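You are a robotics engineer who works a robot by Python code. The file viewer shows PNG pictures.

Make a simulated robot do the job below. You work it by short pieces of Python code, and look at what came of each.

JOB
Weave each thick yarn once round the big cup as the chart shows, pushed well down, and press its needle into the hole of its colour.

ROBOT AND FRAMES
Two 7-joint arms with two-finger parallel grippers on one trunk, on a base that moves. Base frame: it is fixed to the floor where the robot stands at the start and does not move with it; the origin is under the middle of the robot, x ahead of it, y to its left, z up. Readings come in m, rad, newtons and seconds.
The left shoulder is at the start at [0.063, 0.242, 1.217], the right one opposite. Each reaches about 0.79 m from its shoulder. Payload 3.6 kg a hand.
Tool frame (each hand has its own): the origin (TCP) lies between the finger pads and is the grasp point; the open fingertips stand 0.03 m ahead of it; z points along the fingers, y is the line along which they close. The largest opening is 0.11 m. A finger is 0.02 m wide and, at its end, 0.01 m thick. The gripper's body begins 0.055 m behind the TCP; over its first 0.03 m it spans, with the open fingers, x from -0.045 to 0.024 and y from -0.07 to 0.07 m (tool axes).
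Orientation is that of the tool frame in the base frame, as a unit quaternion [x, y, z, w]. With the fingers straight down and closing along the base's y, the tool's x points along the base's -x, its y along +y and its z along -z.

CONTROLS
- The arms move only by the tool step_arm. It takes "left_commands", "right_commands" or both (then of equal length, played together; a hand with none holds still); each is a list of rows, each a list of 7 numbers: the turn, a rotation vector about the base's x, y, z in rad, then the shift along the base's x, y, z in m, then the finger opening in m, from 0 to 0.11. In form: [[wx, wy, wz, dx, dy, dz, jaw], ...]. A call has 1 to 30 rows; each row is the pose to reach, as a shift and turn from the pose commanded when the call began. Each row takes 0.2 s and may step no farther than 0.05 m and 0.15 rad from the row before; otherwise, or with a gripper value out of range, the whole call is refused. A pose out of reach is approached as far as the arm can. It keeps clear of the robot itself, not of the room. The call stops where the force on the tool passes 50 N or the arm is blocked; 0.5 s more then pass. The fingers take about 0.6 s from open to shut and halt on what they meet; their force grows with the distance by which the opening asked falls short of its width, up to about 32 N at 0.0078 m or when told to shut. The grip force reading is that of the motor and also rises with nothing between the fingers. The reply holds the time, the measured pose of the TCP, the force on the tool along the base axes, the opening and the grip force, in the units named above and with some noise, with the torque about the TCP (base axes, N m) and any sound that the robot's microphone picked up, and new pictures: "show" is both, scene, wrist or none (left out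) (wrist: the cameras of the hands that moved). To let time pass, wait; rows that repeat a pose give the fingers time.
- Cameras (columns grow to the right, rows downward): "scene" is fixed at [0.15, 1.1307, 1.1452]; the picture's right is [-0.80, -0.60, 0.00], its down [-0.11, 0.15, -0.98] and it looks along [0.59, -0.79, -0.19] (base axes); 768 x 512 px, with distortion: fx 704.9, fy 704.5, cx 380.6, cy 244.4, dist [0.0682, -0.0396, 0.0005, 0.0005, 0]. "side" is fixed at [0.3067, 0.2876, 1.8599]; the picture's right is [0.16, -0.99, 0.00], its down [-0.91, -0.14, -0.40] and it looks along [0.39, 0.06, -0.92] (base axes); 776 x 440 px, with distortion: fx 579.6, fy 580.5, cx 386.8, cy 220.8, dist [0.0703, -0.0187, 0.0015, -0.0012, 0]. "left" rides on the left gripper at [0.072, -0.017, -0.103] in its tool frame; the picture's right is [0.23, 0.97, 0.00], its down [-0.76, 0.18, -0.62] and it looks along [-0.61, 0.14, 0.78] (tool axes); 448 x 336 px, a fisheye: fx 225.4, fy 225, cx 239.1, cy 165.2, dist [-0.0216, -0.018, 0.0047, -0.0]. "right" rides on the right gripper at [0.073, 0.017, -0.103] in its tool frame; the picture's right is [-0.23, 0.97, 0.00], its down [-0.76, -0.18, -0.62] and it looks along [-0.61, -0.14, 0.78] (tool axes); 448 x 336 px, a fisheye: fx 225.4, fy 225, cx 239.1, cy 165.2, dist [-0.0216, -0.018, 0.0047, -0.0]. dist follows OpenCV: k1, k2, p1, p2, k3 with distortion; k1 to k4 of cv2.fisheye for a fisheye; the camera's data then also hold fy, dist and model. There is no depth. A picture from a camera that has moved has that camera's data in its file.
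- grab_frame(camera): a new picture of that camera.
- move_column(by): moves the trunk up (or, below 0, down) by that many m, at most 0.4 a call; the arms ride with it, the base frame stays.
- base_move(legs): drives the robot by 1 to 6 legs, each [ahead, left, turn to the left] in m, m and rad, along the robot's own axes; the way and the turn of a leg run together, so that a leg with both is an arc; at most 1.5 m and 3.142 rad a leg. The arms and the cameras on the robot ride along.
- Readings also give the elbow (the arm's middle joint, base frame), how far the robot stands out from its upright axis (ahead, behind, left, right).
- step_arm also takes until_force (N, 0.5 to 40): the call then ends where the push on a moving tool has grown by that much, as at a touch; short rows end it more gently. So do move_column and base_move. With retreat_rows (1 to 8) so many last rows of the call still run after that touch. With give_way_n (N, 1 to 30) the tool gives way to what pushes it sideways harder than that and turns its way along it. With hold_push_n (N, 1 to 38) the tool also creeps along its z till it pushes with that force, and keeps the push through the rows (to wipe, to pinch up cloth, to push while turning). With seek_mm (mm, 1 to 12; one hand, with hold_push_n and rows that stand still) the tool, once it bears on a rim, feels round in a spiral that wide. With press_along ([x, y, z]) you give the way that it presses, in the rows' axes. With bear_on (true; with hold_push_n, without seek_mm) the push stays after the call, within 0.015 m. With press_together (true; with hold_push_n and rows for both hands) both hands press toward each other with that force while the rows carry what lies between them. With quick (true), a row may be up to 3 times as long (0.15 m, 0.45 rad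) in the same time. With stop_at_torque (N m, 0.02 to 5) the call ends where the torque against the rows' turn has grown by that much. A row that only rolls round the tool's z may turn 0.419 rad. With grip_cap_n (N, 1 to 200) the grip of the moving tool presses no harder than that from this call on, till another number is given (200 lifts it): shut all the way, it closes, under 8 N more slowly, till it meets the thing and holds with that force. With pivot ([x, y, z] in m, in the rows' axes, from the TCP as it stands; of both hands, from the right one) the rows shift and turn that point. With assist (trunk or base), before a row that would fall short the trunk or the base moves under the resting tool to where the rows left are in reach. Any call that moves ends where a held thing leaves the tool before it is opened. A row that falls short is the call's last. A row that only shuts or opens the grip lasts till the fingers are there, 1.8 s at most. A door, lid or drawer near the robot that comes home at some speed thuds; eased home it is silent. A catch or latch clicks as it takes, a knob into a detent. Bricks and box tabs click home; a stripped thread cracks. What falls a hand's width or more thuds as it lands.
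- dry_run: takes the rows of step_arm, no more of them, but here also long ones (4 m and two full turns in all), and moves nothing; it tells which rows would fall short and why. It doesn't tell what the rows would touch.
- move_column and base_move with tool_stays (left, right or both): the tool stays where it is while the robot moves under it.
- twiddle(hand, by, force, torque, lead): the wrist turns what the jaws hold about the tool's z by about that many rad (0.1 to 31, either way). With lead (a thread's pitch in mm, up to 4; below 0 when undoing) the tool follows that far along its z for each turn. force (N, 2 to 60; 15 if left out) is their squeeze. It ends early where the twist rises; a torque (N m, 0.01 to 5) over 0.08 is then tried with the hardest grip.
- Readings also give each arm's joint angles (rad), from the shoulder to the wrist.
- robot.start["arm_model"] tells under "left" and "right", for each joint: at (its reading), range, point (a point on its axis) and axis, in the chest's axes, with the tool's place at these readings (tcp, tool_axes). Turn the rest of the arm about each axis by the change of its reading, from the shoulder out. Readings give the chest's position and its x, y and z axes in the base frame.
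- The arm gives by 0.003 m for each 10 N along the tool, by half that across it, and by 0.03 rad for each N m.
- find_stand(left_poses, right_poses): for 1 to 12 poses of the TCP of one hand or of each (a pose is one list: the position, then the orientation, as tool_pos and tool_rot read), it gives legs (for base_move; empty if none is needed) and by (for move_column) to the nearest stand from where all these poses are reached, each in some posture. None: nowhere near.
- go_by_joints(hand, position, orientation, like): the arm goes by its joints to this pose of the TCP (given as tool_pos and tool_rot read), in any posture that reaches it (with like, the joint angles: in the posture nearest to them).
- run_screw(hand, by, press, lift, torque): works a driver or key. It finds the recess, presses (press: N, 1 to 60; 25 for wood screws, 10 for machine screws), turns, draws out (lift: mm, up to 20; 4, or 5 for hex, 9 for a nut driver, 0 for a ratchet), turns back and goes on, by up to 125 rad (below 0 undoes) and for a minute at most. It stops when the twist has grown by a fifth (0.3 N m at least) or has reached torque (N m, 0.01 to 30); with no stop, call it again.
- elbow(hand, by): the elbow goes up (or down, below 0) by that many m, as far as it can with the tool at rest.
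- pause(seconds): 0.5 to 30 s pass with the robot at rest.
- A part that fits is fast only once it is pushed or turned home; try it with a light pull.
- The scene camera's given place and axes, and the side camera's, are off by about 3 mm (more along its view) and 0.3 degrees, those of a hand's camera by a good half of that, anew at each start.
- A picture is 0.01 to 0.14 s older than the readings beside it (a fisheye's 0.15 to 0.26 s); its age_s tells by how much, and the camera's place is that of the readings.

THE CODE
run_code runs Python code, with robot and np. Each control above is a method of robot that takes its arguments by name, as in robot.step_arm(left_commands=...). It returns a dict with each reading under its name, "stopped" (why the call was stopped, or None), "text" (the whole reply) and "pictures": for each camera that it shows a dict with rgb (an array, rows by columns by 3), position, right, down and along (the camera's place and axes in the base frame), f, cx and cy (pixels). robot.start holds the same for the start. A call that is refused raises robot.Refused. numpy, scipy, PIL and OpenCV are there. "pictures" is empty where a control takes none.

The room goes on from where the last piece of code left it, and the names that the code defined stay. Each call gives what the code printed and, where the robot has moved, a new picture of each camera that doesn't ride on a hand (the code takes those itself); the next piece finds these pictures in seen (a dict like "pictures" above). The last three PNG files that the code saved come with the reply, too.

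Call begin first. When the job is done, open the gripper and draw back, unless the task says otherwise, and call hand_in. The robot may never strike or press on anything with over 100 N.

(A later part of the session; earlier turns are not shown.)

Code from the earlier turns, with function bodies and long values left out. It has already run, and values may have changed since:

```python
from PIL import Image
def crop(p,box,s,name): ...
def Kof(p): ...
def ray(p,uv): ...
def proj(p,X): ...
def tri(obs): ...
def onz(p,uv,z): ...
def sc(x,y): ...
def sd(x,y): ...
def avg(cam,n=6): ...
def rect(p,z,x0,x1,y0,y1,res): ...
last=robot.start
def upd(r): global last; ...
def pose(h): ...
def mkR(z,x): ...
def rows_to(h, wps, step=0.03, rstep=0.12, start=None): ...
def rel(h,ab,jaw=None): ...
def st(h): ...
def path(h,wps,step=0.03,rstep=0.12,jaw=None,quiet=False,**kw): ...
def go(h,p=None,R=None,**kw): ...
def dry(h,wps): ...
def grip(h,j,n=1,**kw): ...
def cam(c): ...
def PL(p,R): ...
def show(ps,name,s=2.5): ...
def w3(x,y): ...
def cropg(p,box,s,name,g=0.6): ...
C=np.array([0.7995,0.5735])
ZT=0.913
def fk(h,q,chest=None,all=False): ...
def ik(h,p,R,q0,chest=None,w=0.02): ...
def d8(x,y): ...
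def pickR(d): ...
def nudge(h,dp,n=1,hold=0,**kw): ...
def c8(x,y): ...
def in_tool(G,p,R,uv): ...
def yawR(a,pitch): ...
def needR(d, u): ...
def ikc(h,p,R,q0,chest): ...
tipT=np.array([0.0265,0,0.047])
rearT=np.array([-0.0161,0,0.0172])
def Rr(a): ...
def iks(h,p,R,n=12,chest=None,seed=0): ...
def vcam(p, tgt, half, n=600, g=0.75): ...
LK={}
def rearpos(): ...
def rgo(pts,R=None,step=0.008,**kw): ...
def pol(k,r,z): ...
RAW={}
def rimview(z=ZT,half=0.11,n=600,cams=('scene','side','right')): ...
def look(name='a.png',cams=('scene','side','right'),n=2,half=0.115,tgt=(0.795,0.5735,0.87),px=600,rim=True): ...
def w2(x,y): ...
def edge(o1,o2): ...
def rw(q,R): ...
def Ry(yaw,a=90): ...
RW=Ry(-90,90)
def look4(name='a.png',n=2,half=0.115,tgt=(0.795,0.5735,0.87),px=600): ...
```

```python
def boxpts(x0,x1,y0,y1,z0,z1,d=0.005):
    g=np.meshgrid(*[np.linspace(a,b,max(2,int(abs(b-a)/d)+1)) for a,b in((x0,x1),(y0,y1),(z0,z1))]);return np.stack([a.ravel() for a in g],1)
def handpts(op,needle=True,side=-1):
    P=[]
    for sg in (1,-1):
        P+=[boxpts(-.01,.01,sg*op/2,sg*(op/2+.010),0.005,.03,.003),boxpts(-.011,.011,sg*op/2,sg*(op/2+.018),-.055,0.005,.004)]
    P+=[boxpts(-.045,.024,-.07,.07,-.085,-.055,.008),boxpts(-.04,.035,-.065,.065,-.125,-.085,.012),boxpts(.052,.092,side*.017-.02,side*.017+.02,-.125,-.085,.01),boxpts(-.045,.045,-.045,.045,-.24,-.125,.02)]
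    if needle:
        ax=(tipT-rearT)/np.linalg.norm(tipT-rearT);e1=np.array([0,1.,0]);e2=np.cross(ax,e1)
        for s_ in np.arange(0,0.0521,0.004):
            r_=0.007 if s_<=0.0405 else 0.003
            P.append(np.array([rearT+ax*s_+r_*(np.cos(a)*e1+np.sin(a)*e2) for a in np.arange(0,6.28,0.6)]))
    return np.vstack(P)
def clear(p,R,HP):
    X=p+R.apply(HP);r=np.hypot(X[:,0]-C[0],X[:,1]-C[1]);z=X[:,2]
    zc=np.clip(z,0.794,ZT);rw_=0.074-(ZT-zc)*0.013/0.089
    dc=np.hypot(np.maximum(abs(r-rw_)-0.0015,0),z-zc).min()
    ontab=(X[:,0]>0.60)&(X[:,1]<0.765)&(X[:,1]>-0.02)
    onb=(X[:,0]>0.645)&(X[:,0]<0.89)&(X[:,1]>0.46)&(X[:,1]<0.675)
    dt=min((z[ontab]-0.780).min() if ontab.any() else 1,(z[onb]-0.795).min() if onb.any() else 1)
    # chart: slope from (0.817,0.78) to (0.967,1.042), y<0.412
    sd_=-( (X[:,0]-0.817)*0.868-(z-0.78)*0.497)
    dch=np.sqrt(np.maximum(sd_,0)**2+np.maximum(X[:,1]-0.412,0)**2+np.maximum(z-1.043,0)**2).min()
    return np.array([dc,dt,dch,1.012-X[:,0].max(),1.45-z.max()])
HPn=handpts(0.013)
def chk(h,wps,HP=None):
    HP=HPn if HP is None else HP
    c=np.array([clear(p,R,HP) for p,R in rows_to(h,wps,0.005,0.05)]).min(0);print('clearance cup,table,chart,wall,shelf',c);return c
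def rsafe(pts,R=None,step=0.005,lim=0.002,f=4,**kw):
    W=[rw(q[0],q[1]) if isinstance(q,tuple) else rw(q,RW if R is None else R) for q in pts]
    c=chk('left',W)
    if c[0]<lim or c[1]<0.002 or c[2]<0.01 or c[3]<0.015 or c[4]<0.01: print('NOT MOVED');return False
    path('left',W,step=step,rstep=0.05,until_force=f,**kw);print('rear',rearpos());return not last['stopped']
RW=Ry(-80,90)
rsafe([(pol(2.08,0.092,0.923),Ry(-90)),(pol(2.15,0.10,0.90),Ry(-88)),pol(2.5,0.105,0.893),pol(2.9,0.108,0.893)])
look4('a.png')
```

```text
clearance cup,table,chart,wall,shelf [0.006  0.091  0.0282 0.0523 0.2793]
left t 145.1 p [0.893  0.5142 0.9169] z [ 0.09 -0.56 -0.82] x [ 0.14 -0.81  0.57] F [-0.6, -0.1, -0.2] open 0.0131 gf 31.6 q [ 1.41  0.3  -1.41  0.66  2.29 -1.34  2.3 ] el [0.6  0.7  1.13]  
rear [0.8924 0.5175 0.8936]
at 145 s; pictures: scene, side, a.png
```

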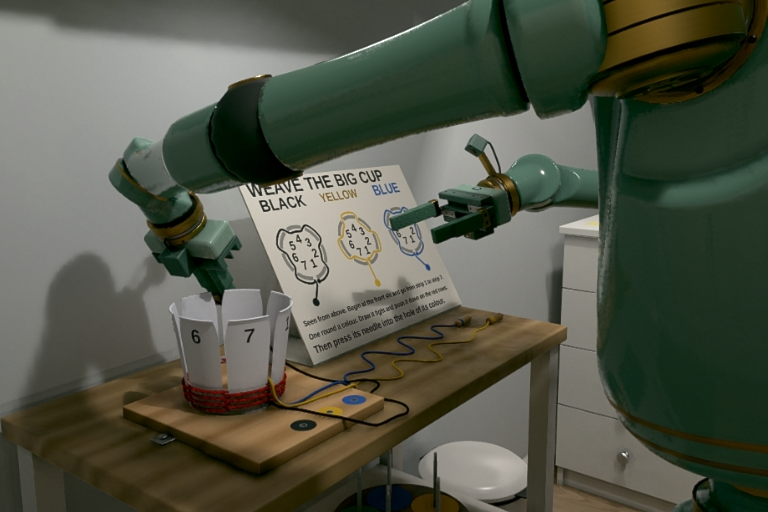

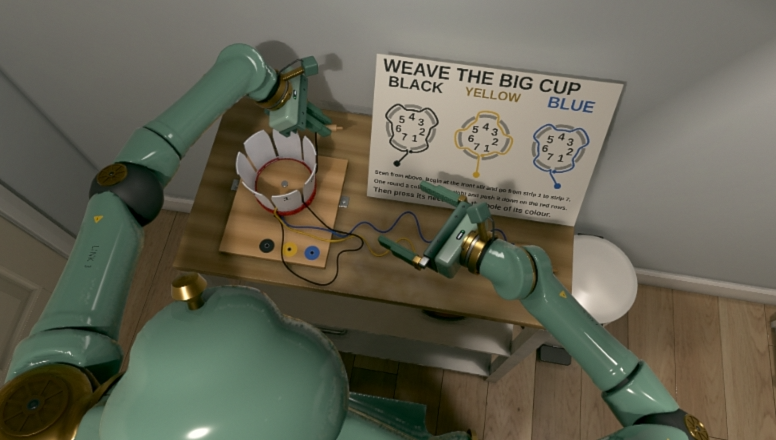

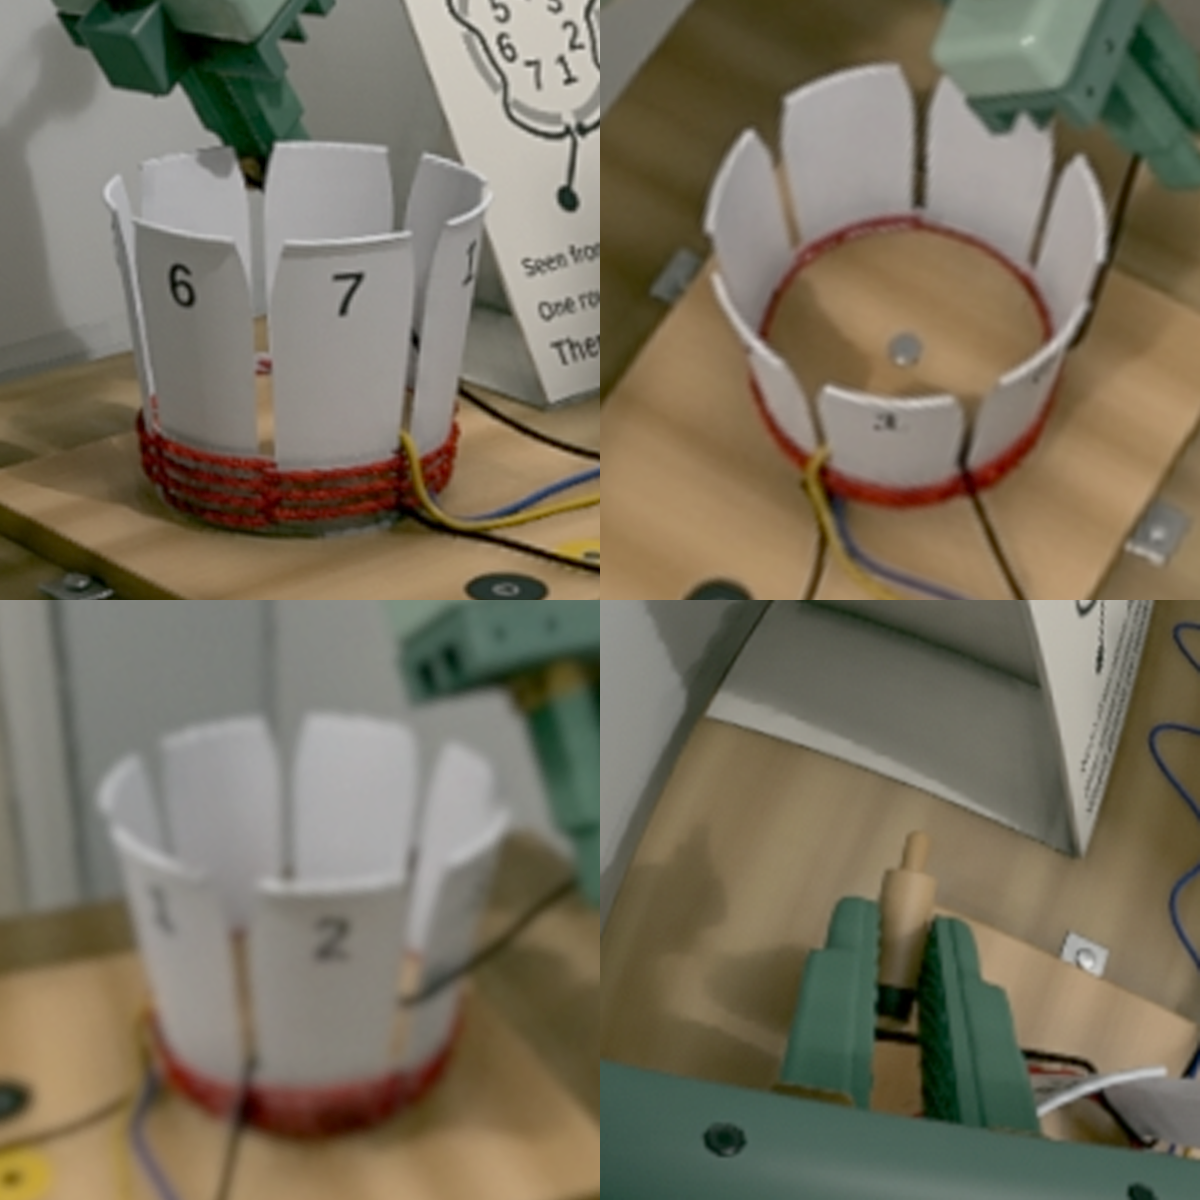

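```python
RW=Ry(-75,90)
ok=rsafe([pol(3.35,0.118,0.895),pol(3.1,0.105,0.91),pol(3.05,0.095,0.925),pol(3.03,0.074,0.925),pol(3.03,0.04,0.925)])
look4('a.png')
```

```text
clearance cup,table,chart,wall,shelf [0.005  0.0917 0.0578 0.0302 0.2793]
left t 152.7 p [0.8353 0.5521 0.9498] z [ 0.15 -0.56 -0.82] x [ 0.2  -0.79  0.58] F [0.0, 1.1, 0.8] open 0.0131 gf 31.7 q [ 1.45  0.67 -1.51  1.29  2.18 -1.14  2.6 ] el [0.56 0.8  1.15]  
rear [0.8346 0.5552 0.9265]
at 153 s; pictures: scene, side, a.png
```

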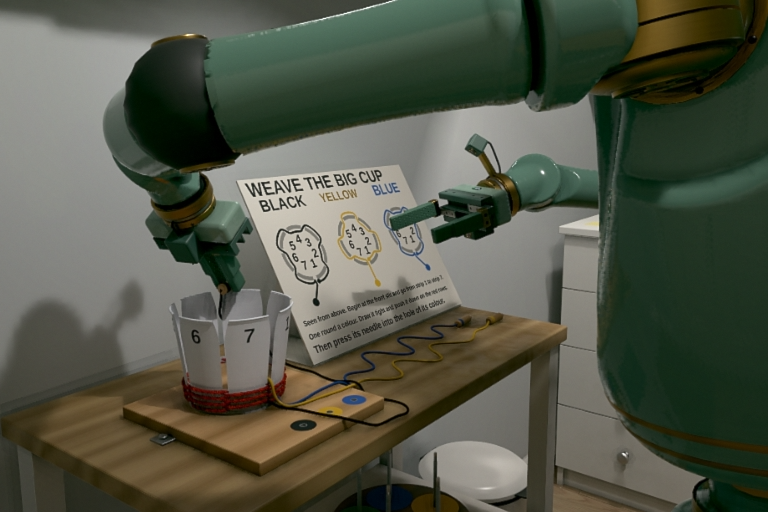

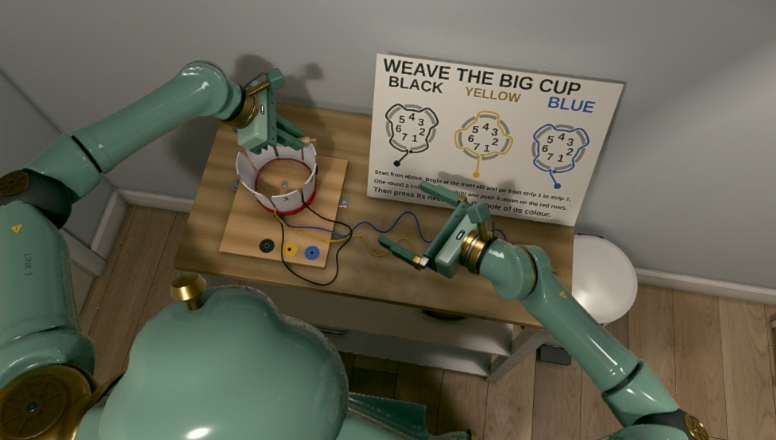

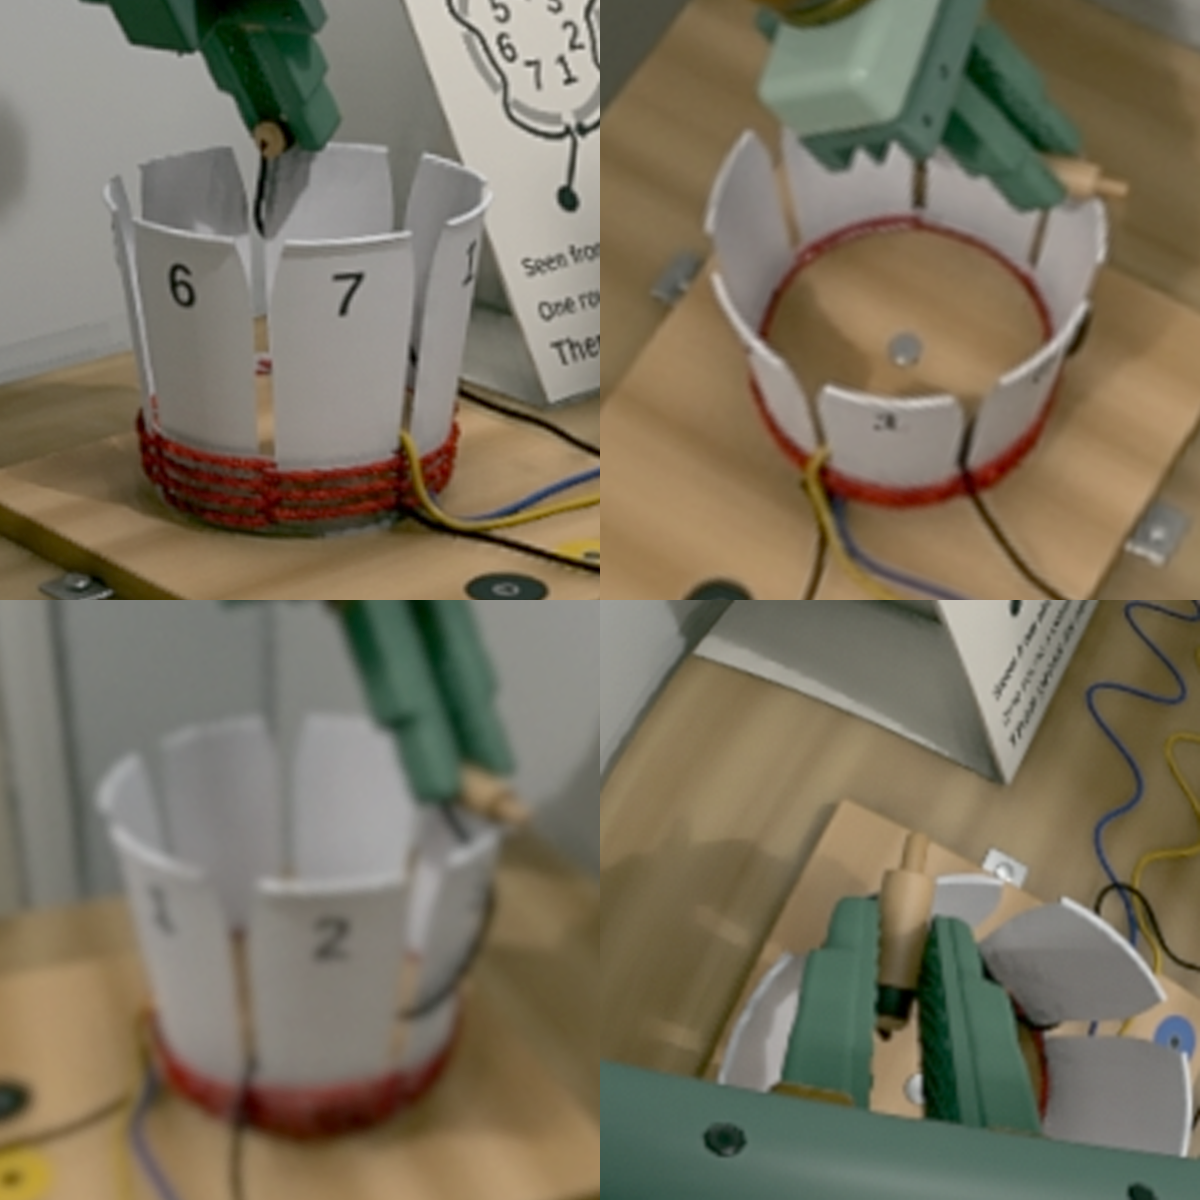

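```python
ok=rsafe([[0.815,0.585,0.925],[0.805,0.60,0.90],[0.785,0.615,0.888],[0.80,0.61,0.90],pol(4.1,0.04,0.925),pol(4.05,0.074,0.925),pol(4.1,0.095,0.925)])
look4('a.png')
```

```text
clearance cup,table,chart,wall,shelf [0.005  0.086  0.1073 0.0655 0.2784]
left t 162.9 p [0.8814 0.62   0.947 ] z [ 0.14 -0.56 -0.82] x [ 0.22 -0.79  0.57] F [0.2, -0.4, -0.5] open 0.0131 gf 32.6 q [ 1.45  0.59 -1.45  0.88  2.37 -1.36  2.35] el [0.57 0.78 1.15]  
rear [0.8803 0.6231 0.9237]
at 163 s; pictures: scene, side, a.png
```

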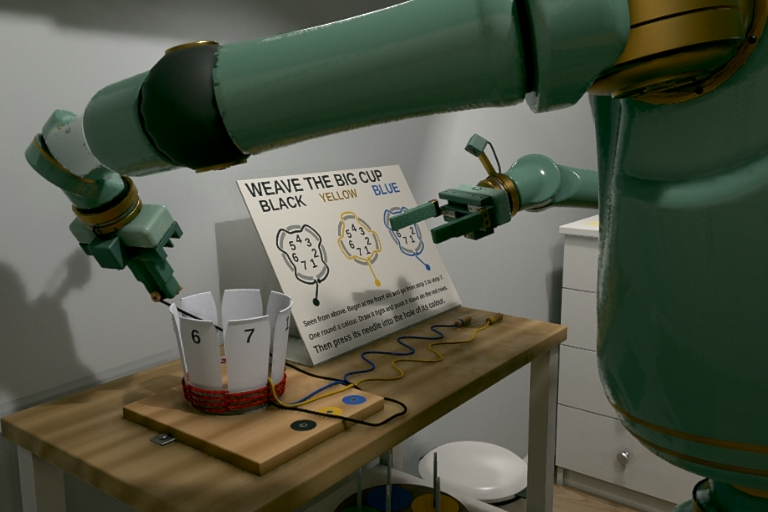

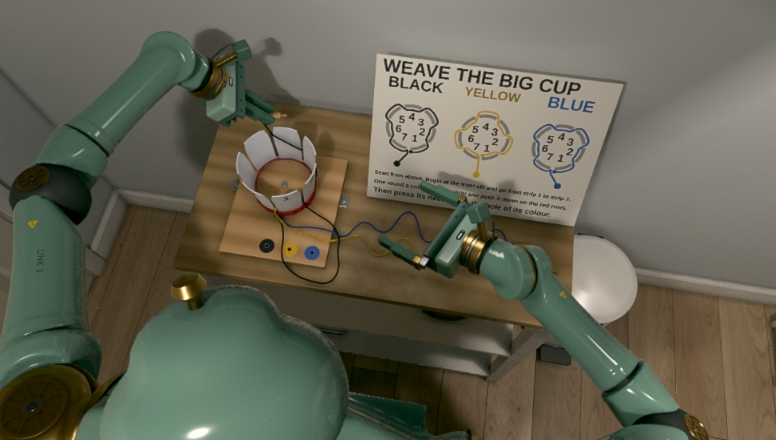

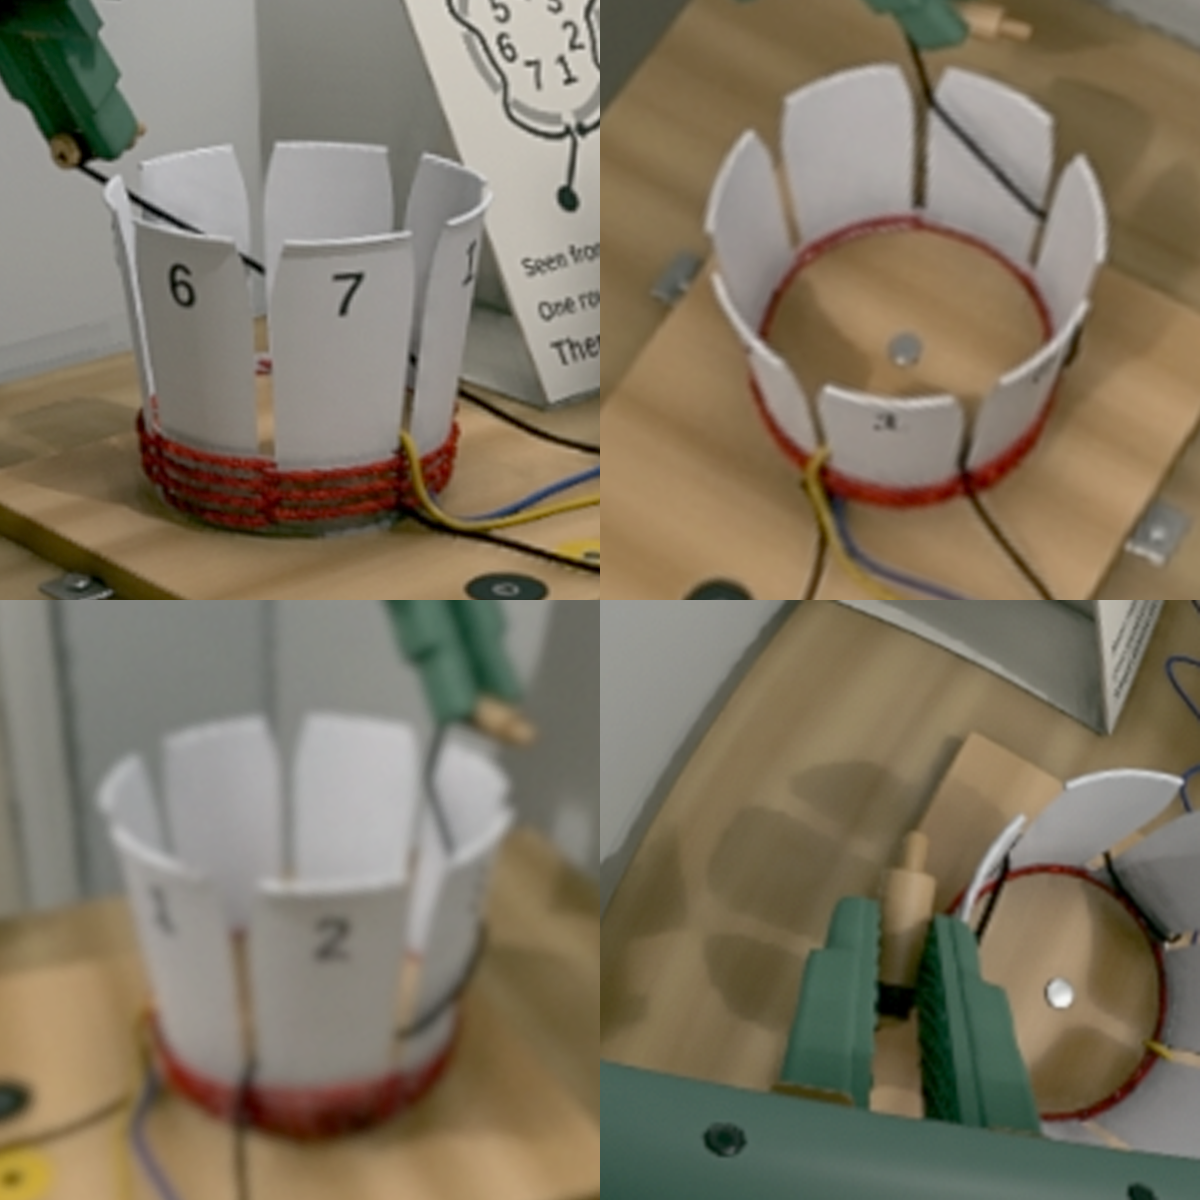

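```python
ok=rsafe([pol(4.15,0.105,0.905),pol(4.35,0.12,0.88),[0.865,0.69,0.855],[0.845,0.725,0.85]])
look4('a.png')
ok=ok and rsafe([[0.832,0.712,0.89],[0.825,0.70,0.925],pol(5.03,0.074,0.925),pol(5.03,0.04,0.925)])
look4('b.png')
```

```text
clearance cup,table,chart,wall,shelf [0.0022 0.0502 0.1618 0.0595 0.2841]
left t 170.1 p [0.8442 0.7218 0.8739] z [ 0.15 -0.55 -0.82] x [ 0.21 -0.79  0.57] F [0.1, 0.4, -0.5] open 0.0131 gf 31.7 q [ 1.27  0.72 -1.34  0.79  2.4  -1.38  2.07] el [0.54 0.82 1.11]  
rear [0.8433 0.725  0.8506]
clearance cup,table,chart,wall,shelf [0.005  0.057  0.1648 0.1045 0.2793]
left t 178.2 p [0.8064 0.6113 0.9466] z [ 0.15 -0.56 -0.82] x [ 0.21 -0.79  0.58] F [0.7, 0.4, -0.4] open 0.0131 gf 32.4 q [ 1.41  0.85 -1.48  1.42  2.2  -1.17  2.56] el [0.53 0.85 1.15]  
rear [0.8056 0.6144 0.9233]
at 178 s; pictures: scene, side, a.png, b.png
```

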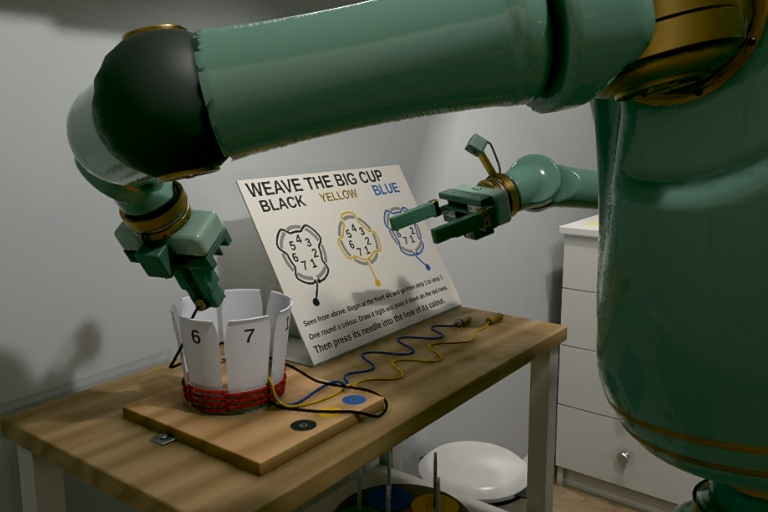

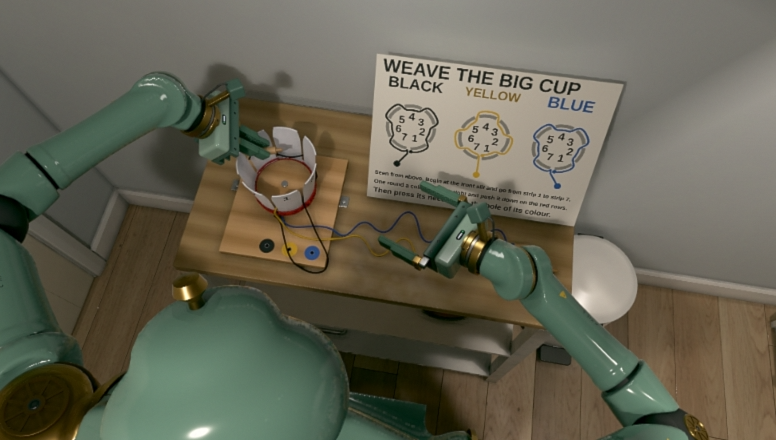

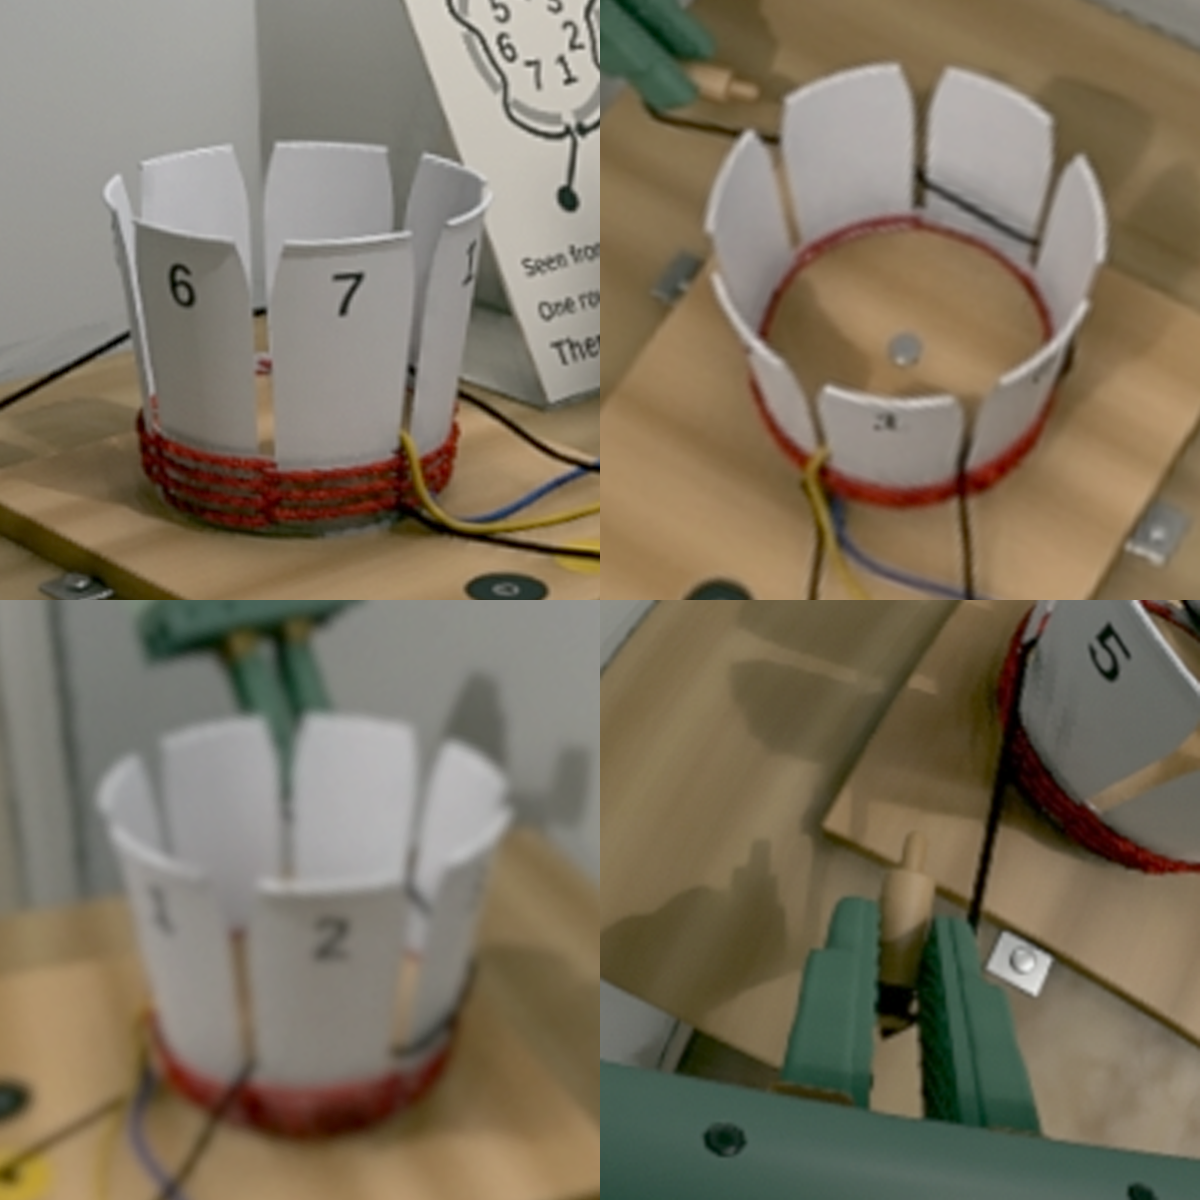

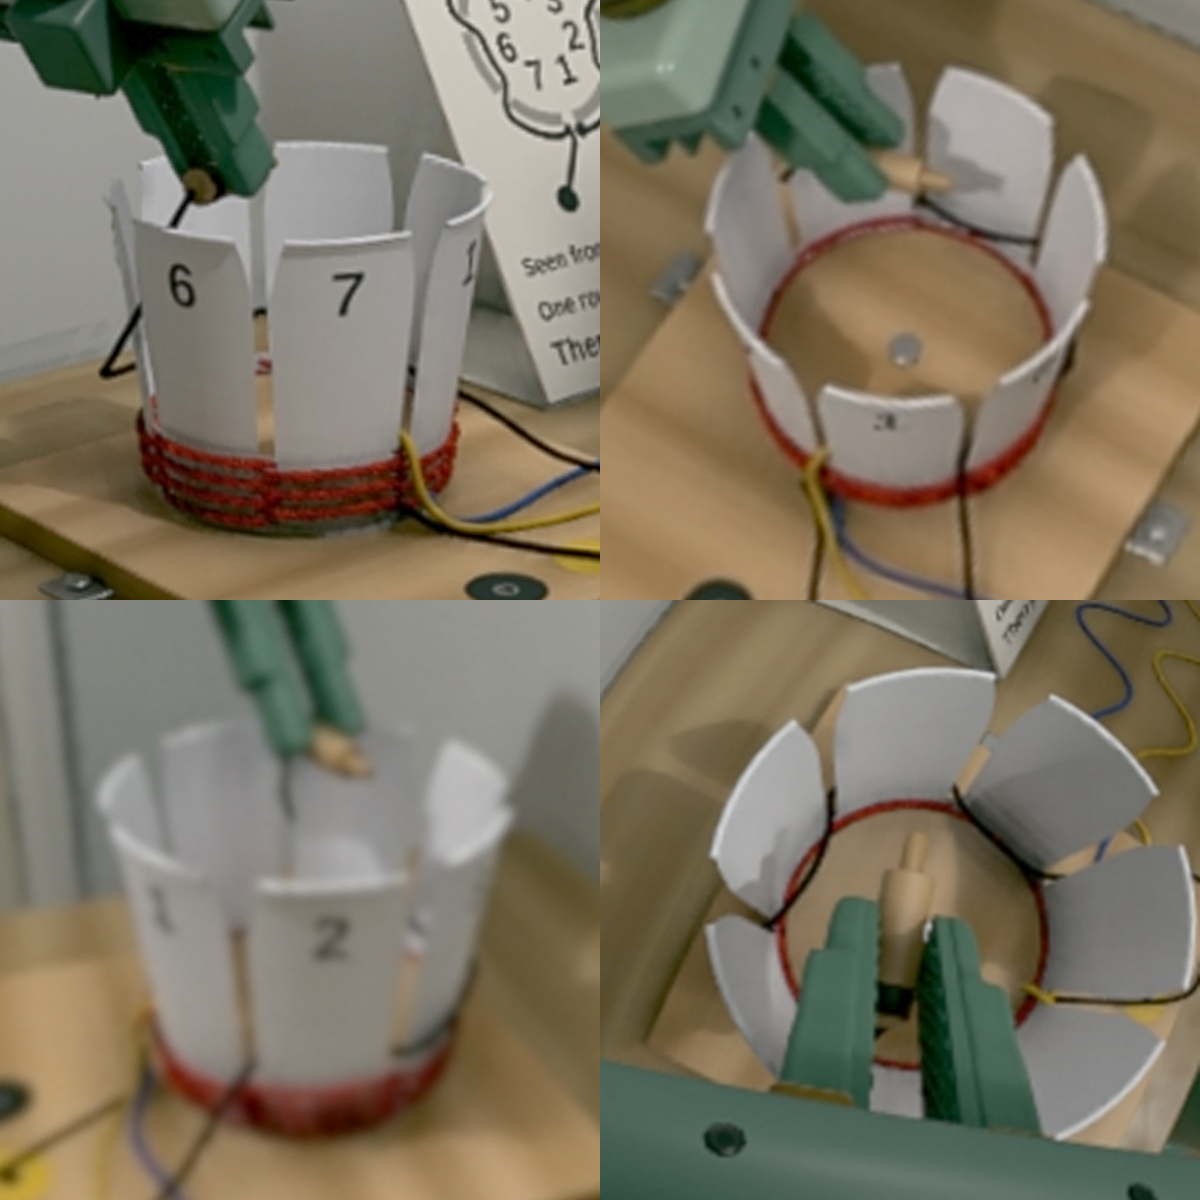

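```python
RW=Ry(-80,90)
ok=rsafe([[0.79,0.595,0.91],[0.772,0.572,0.89],[0.772,0.58,0.90],pol(6.12,0.04,0.925),pol(6.05,0.074,0.925),pol(6.1,0.095,0.925)])
look4('a.png')
```

```text
clearance cup,table,chart,wall,shelf [0.005  0.088  0.1371 0.1435 0.2793]
left t 186.3 p [0.7351 0.6386 0.947 ] z [ 0.1  -0.56 -0.82] x [ 0.14 -0.81  0.57] F [0.6, -0.1, -1.1] open 0.0131 gf 32.1 q [ 1.37  1.07 -1.47  1.7   2.19 -1.17  2.53] el [0.47 0.89 1.16]  
rear [0.7345 0.6419 0.9237]
at 187 s; pictures: scene, side, a.png
```

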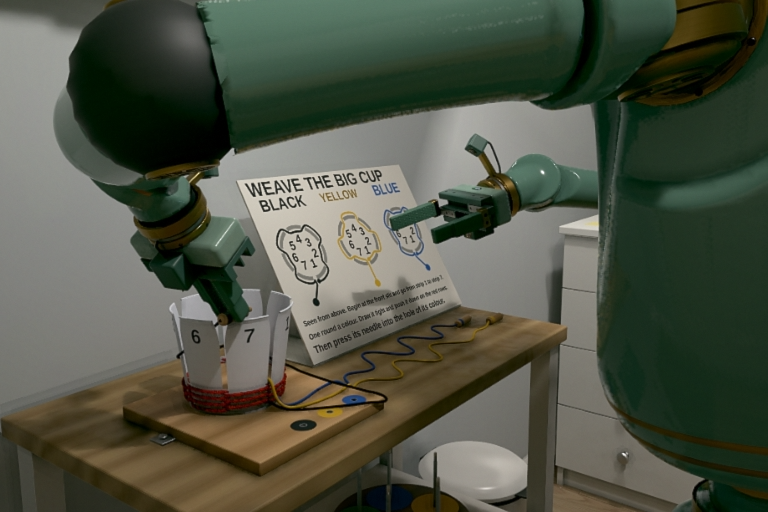

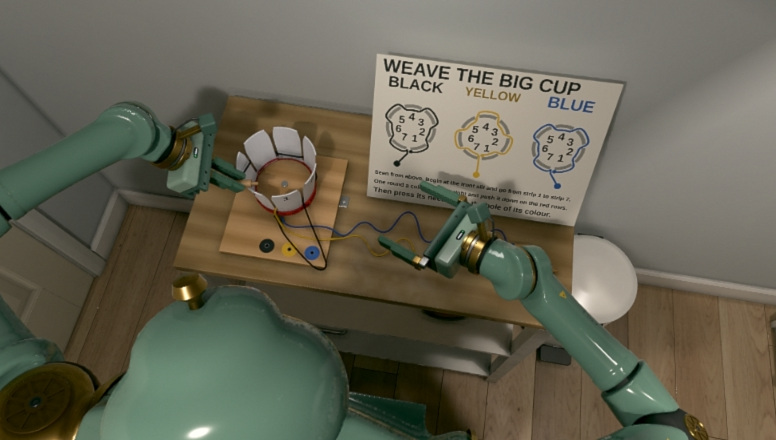

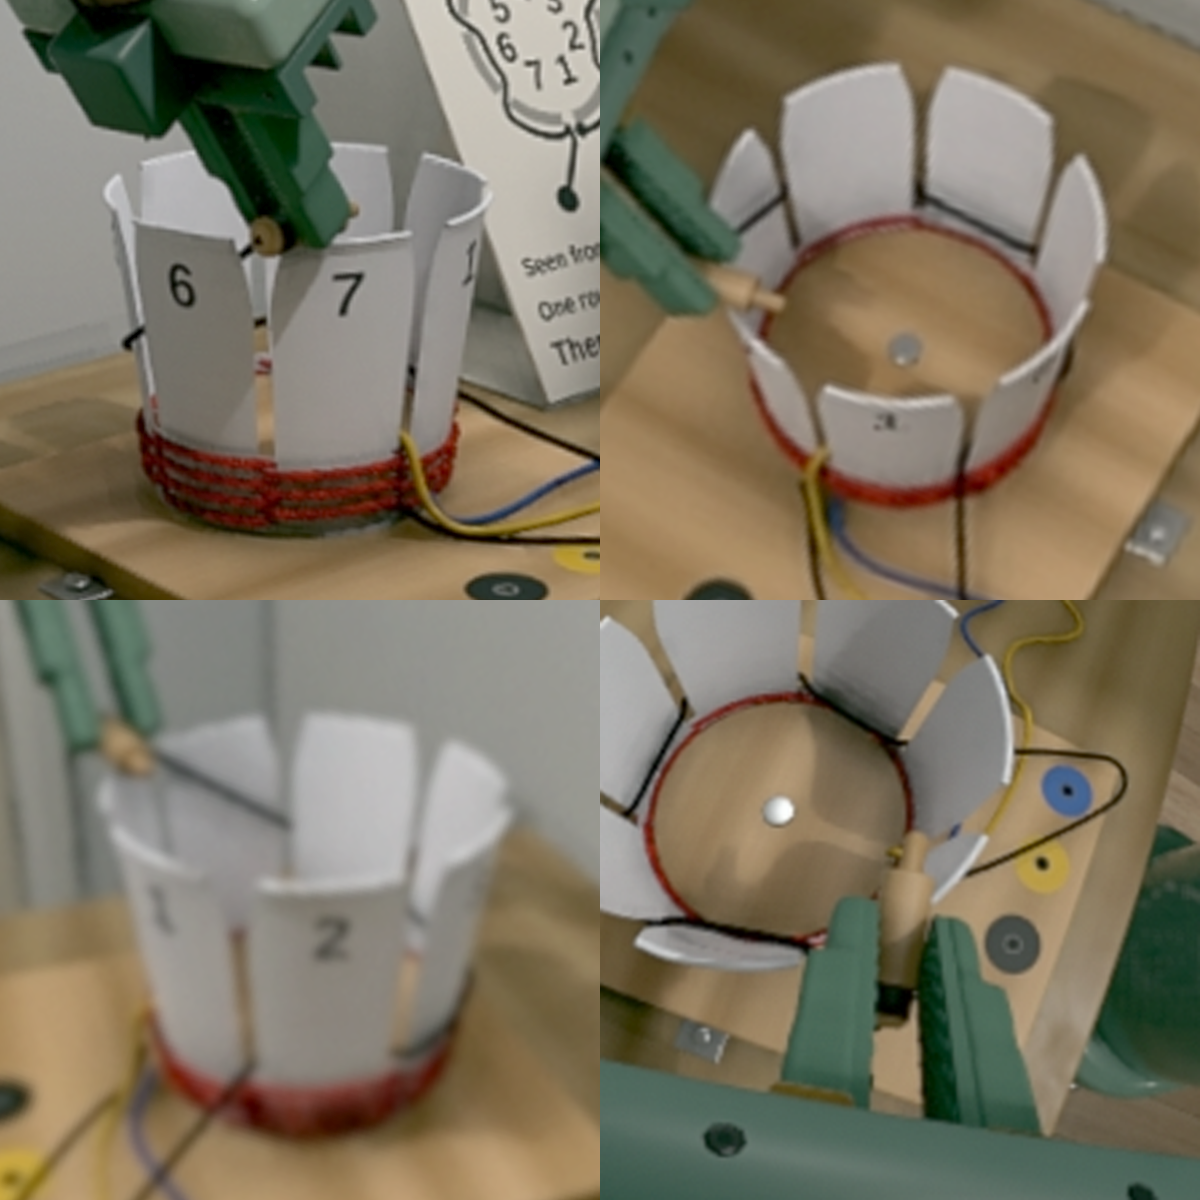

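```python
go('right',[0.64,0.17,1.0])
RW=Ry(-95,90)
ok=rsafe([(np.array([0.70,0.635,0.925]),Ry(-90)),[0.685,0.625,0.89],[0.675,0.60,0.84],[0.675,0.52,0.828]],f=3)
look('a.png',cams=('scene','side','right'),rim=False,half=0.14)
ok=ok and rsafe([[0.68,0.44,0.826]],f=3)
look('b.png',cams=('scene','side','right'),rim=False,half=0.14)
```

```text
right t 188.0 p [0.6411 0.1714 1.001 ] z [ 0.43  0.87 -0.25] x [0.11 0.23 0.97] F [-0.1, -0.6, -0.5] open 0.1099 gf 0.0 q [-0.03  1.21 -0.21  2.17 -1.02  0.59 -1.44] el [ 0.31 -0.14  1.09]  
clearance cup,table,chart,wall,shelf [0.     0.026  0.1578 0.2139 0.2793]
NOT MOVED
at 188 s; pictures: scene, side, a.png, b.png
```

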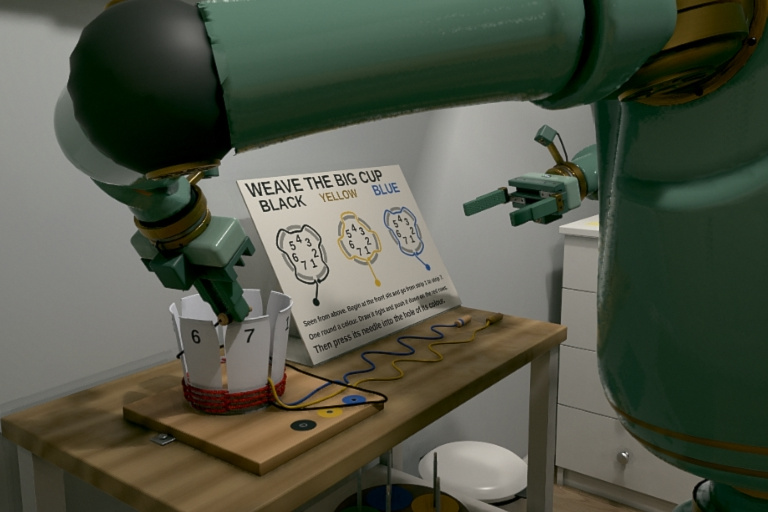

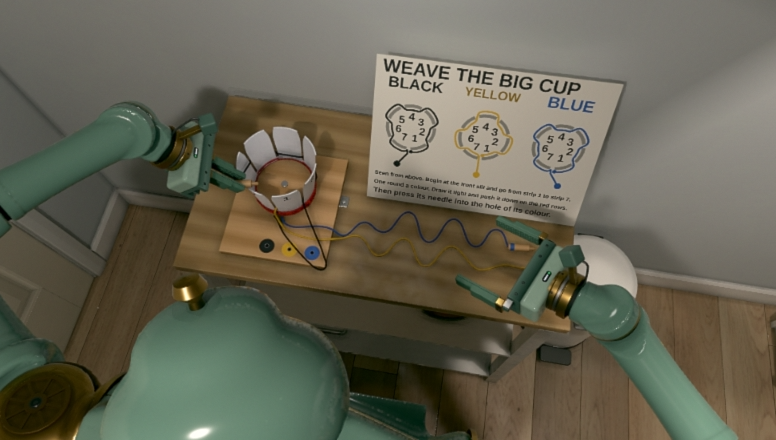

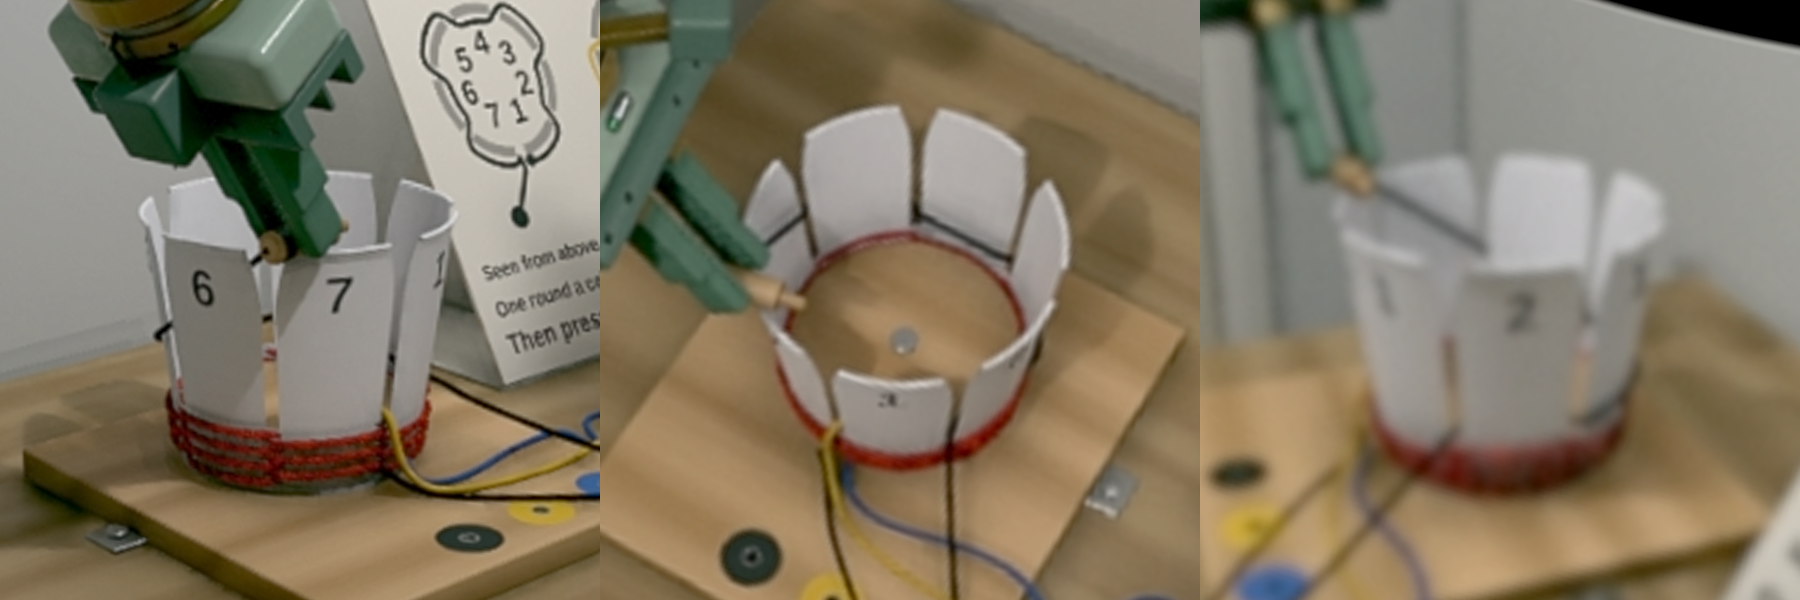

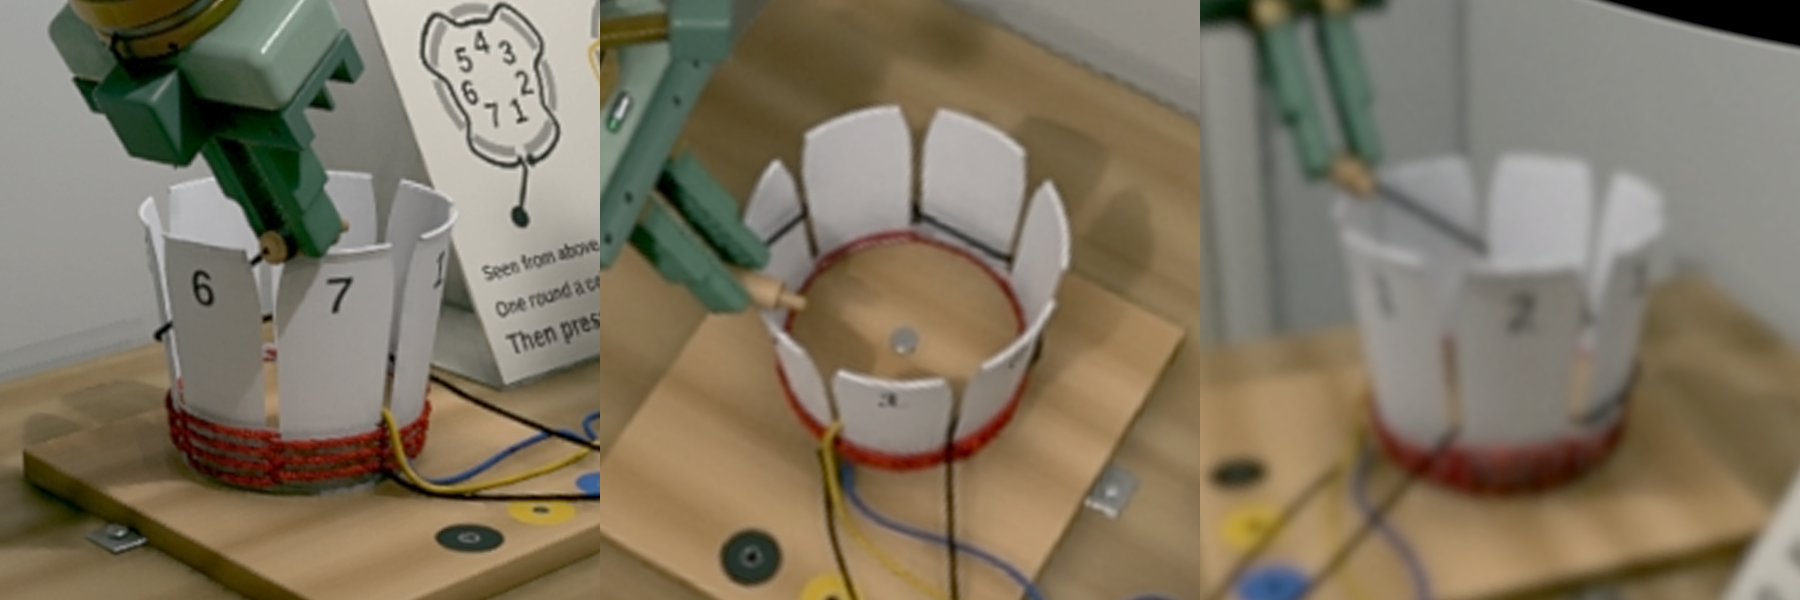

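```python
RW=Ry(-105,70)
pts=[(np.array([0.70,0.635,0.926]),Ry(-92,88)),(np.array([0.675,0.63,0.90]),Ry(-100,80)),[0.66,0.61,0.85],[0.66,0.53,0.832]]
W=[rw(q[0],q[1]) if isinstance(q,tuple) else rw(q,RW) for q in pts+[[0.68,0.44,0.826],[0.69,0.36,0.826]]]
chk('left',W);dry('left',W)
```

```text
clearance cup,table,chart,wall,shelf [0.     0.021  0.1073 0.2142 0.2768]
6 every row is in reach
at 188 s; pictures: scene, side
```

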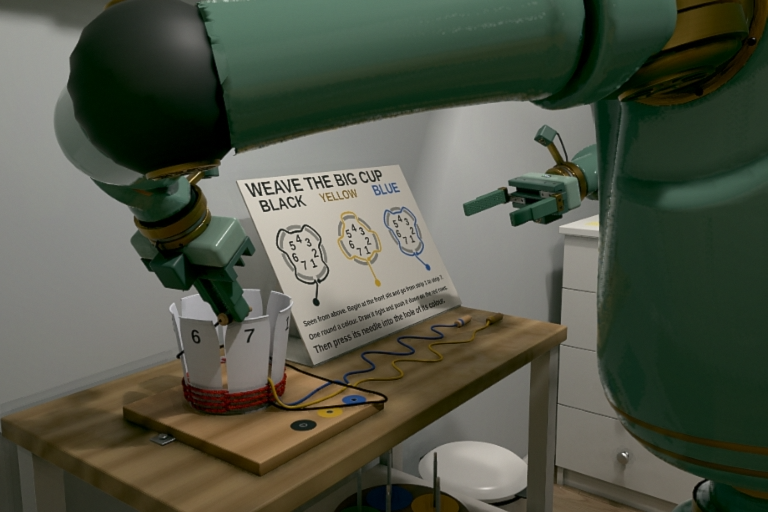

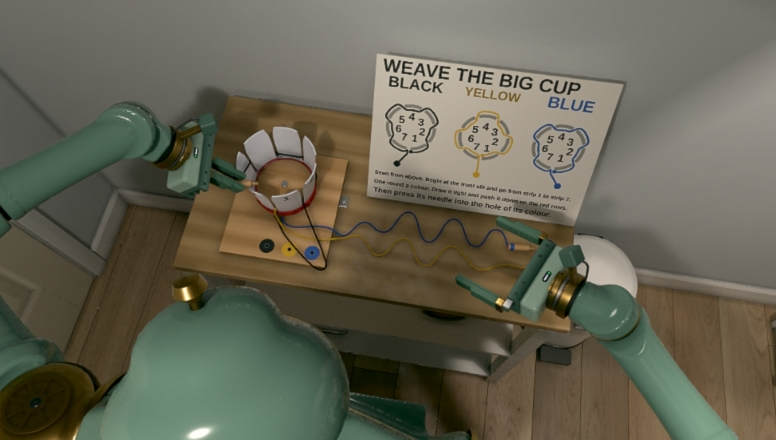

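```python
RW=Ry(-98,68)
pts=[(np.array([0.70,0.635,0.926]),Ry(-92,88)),(np.array([0.67,0.63,0.90]),Ry(-96,78)),[0.65,0.61,0.85],[0.645,0.53,0.834]]
W=[rw(q[0],q[1]) if isinstance(q,tuple) else rw(q,RW) for q in pts+[[0.655,0.44,0.828],[0.68,0.36,0.828]]]
for w in W: print(clear(*w,HPn))
c=chk('left',W);dry('left',W)
if c[0]>0.003:
    ok=rsafe(pts,f=3)
    look('a.png',cams=('scene','side','right'),rim=False,half=0.14)
```

```text
[0.0212 0.1234 0.243  0.2413 0.2768]
[0.0456 0.0947 0.2515 0.2759 0.3003]
[0.0519 0.048  0.2343 0.3045 0.3553]
[0.0244 0.032  0.1906 0.3095 0.3713]
[0.0346 0.0353 0.151  0.2995 0.3773]
[0.0763 0.0353 0.1256 0.2745 0.3773]
clearance cup,table,chart,wall,shelf [0.0042 0.0263 0.1256 0.2142 0.2768]
6 every row is in reach
clearance cup,table,chart,wall,shelf [0.0042 0.032  0.1906 0.2142 0.2768]
left t 198.1 p [0.636  0.5295 0.856 ] z [ 0.23 -0.61 -0.76] x [-0.33 -0.78  0.53] F [0.1, -0.6, -1.0] open 0.0131 gf 32.1 q [ 1.03  1.02 -1.53  2.08  1.26 -0.68  2.57] el [0.46 0.88 1.1 ]  
rear [0.6452 0.5316 0.8344]
at 198 s; pictures: scene, side, a.png
```

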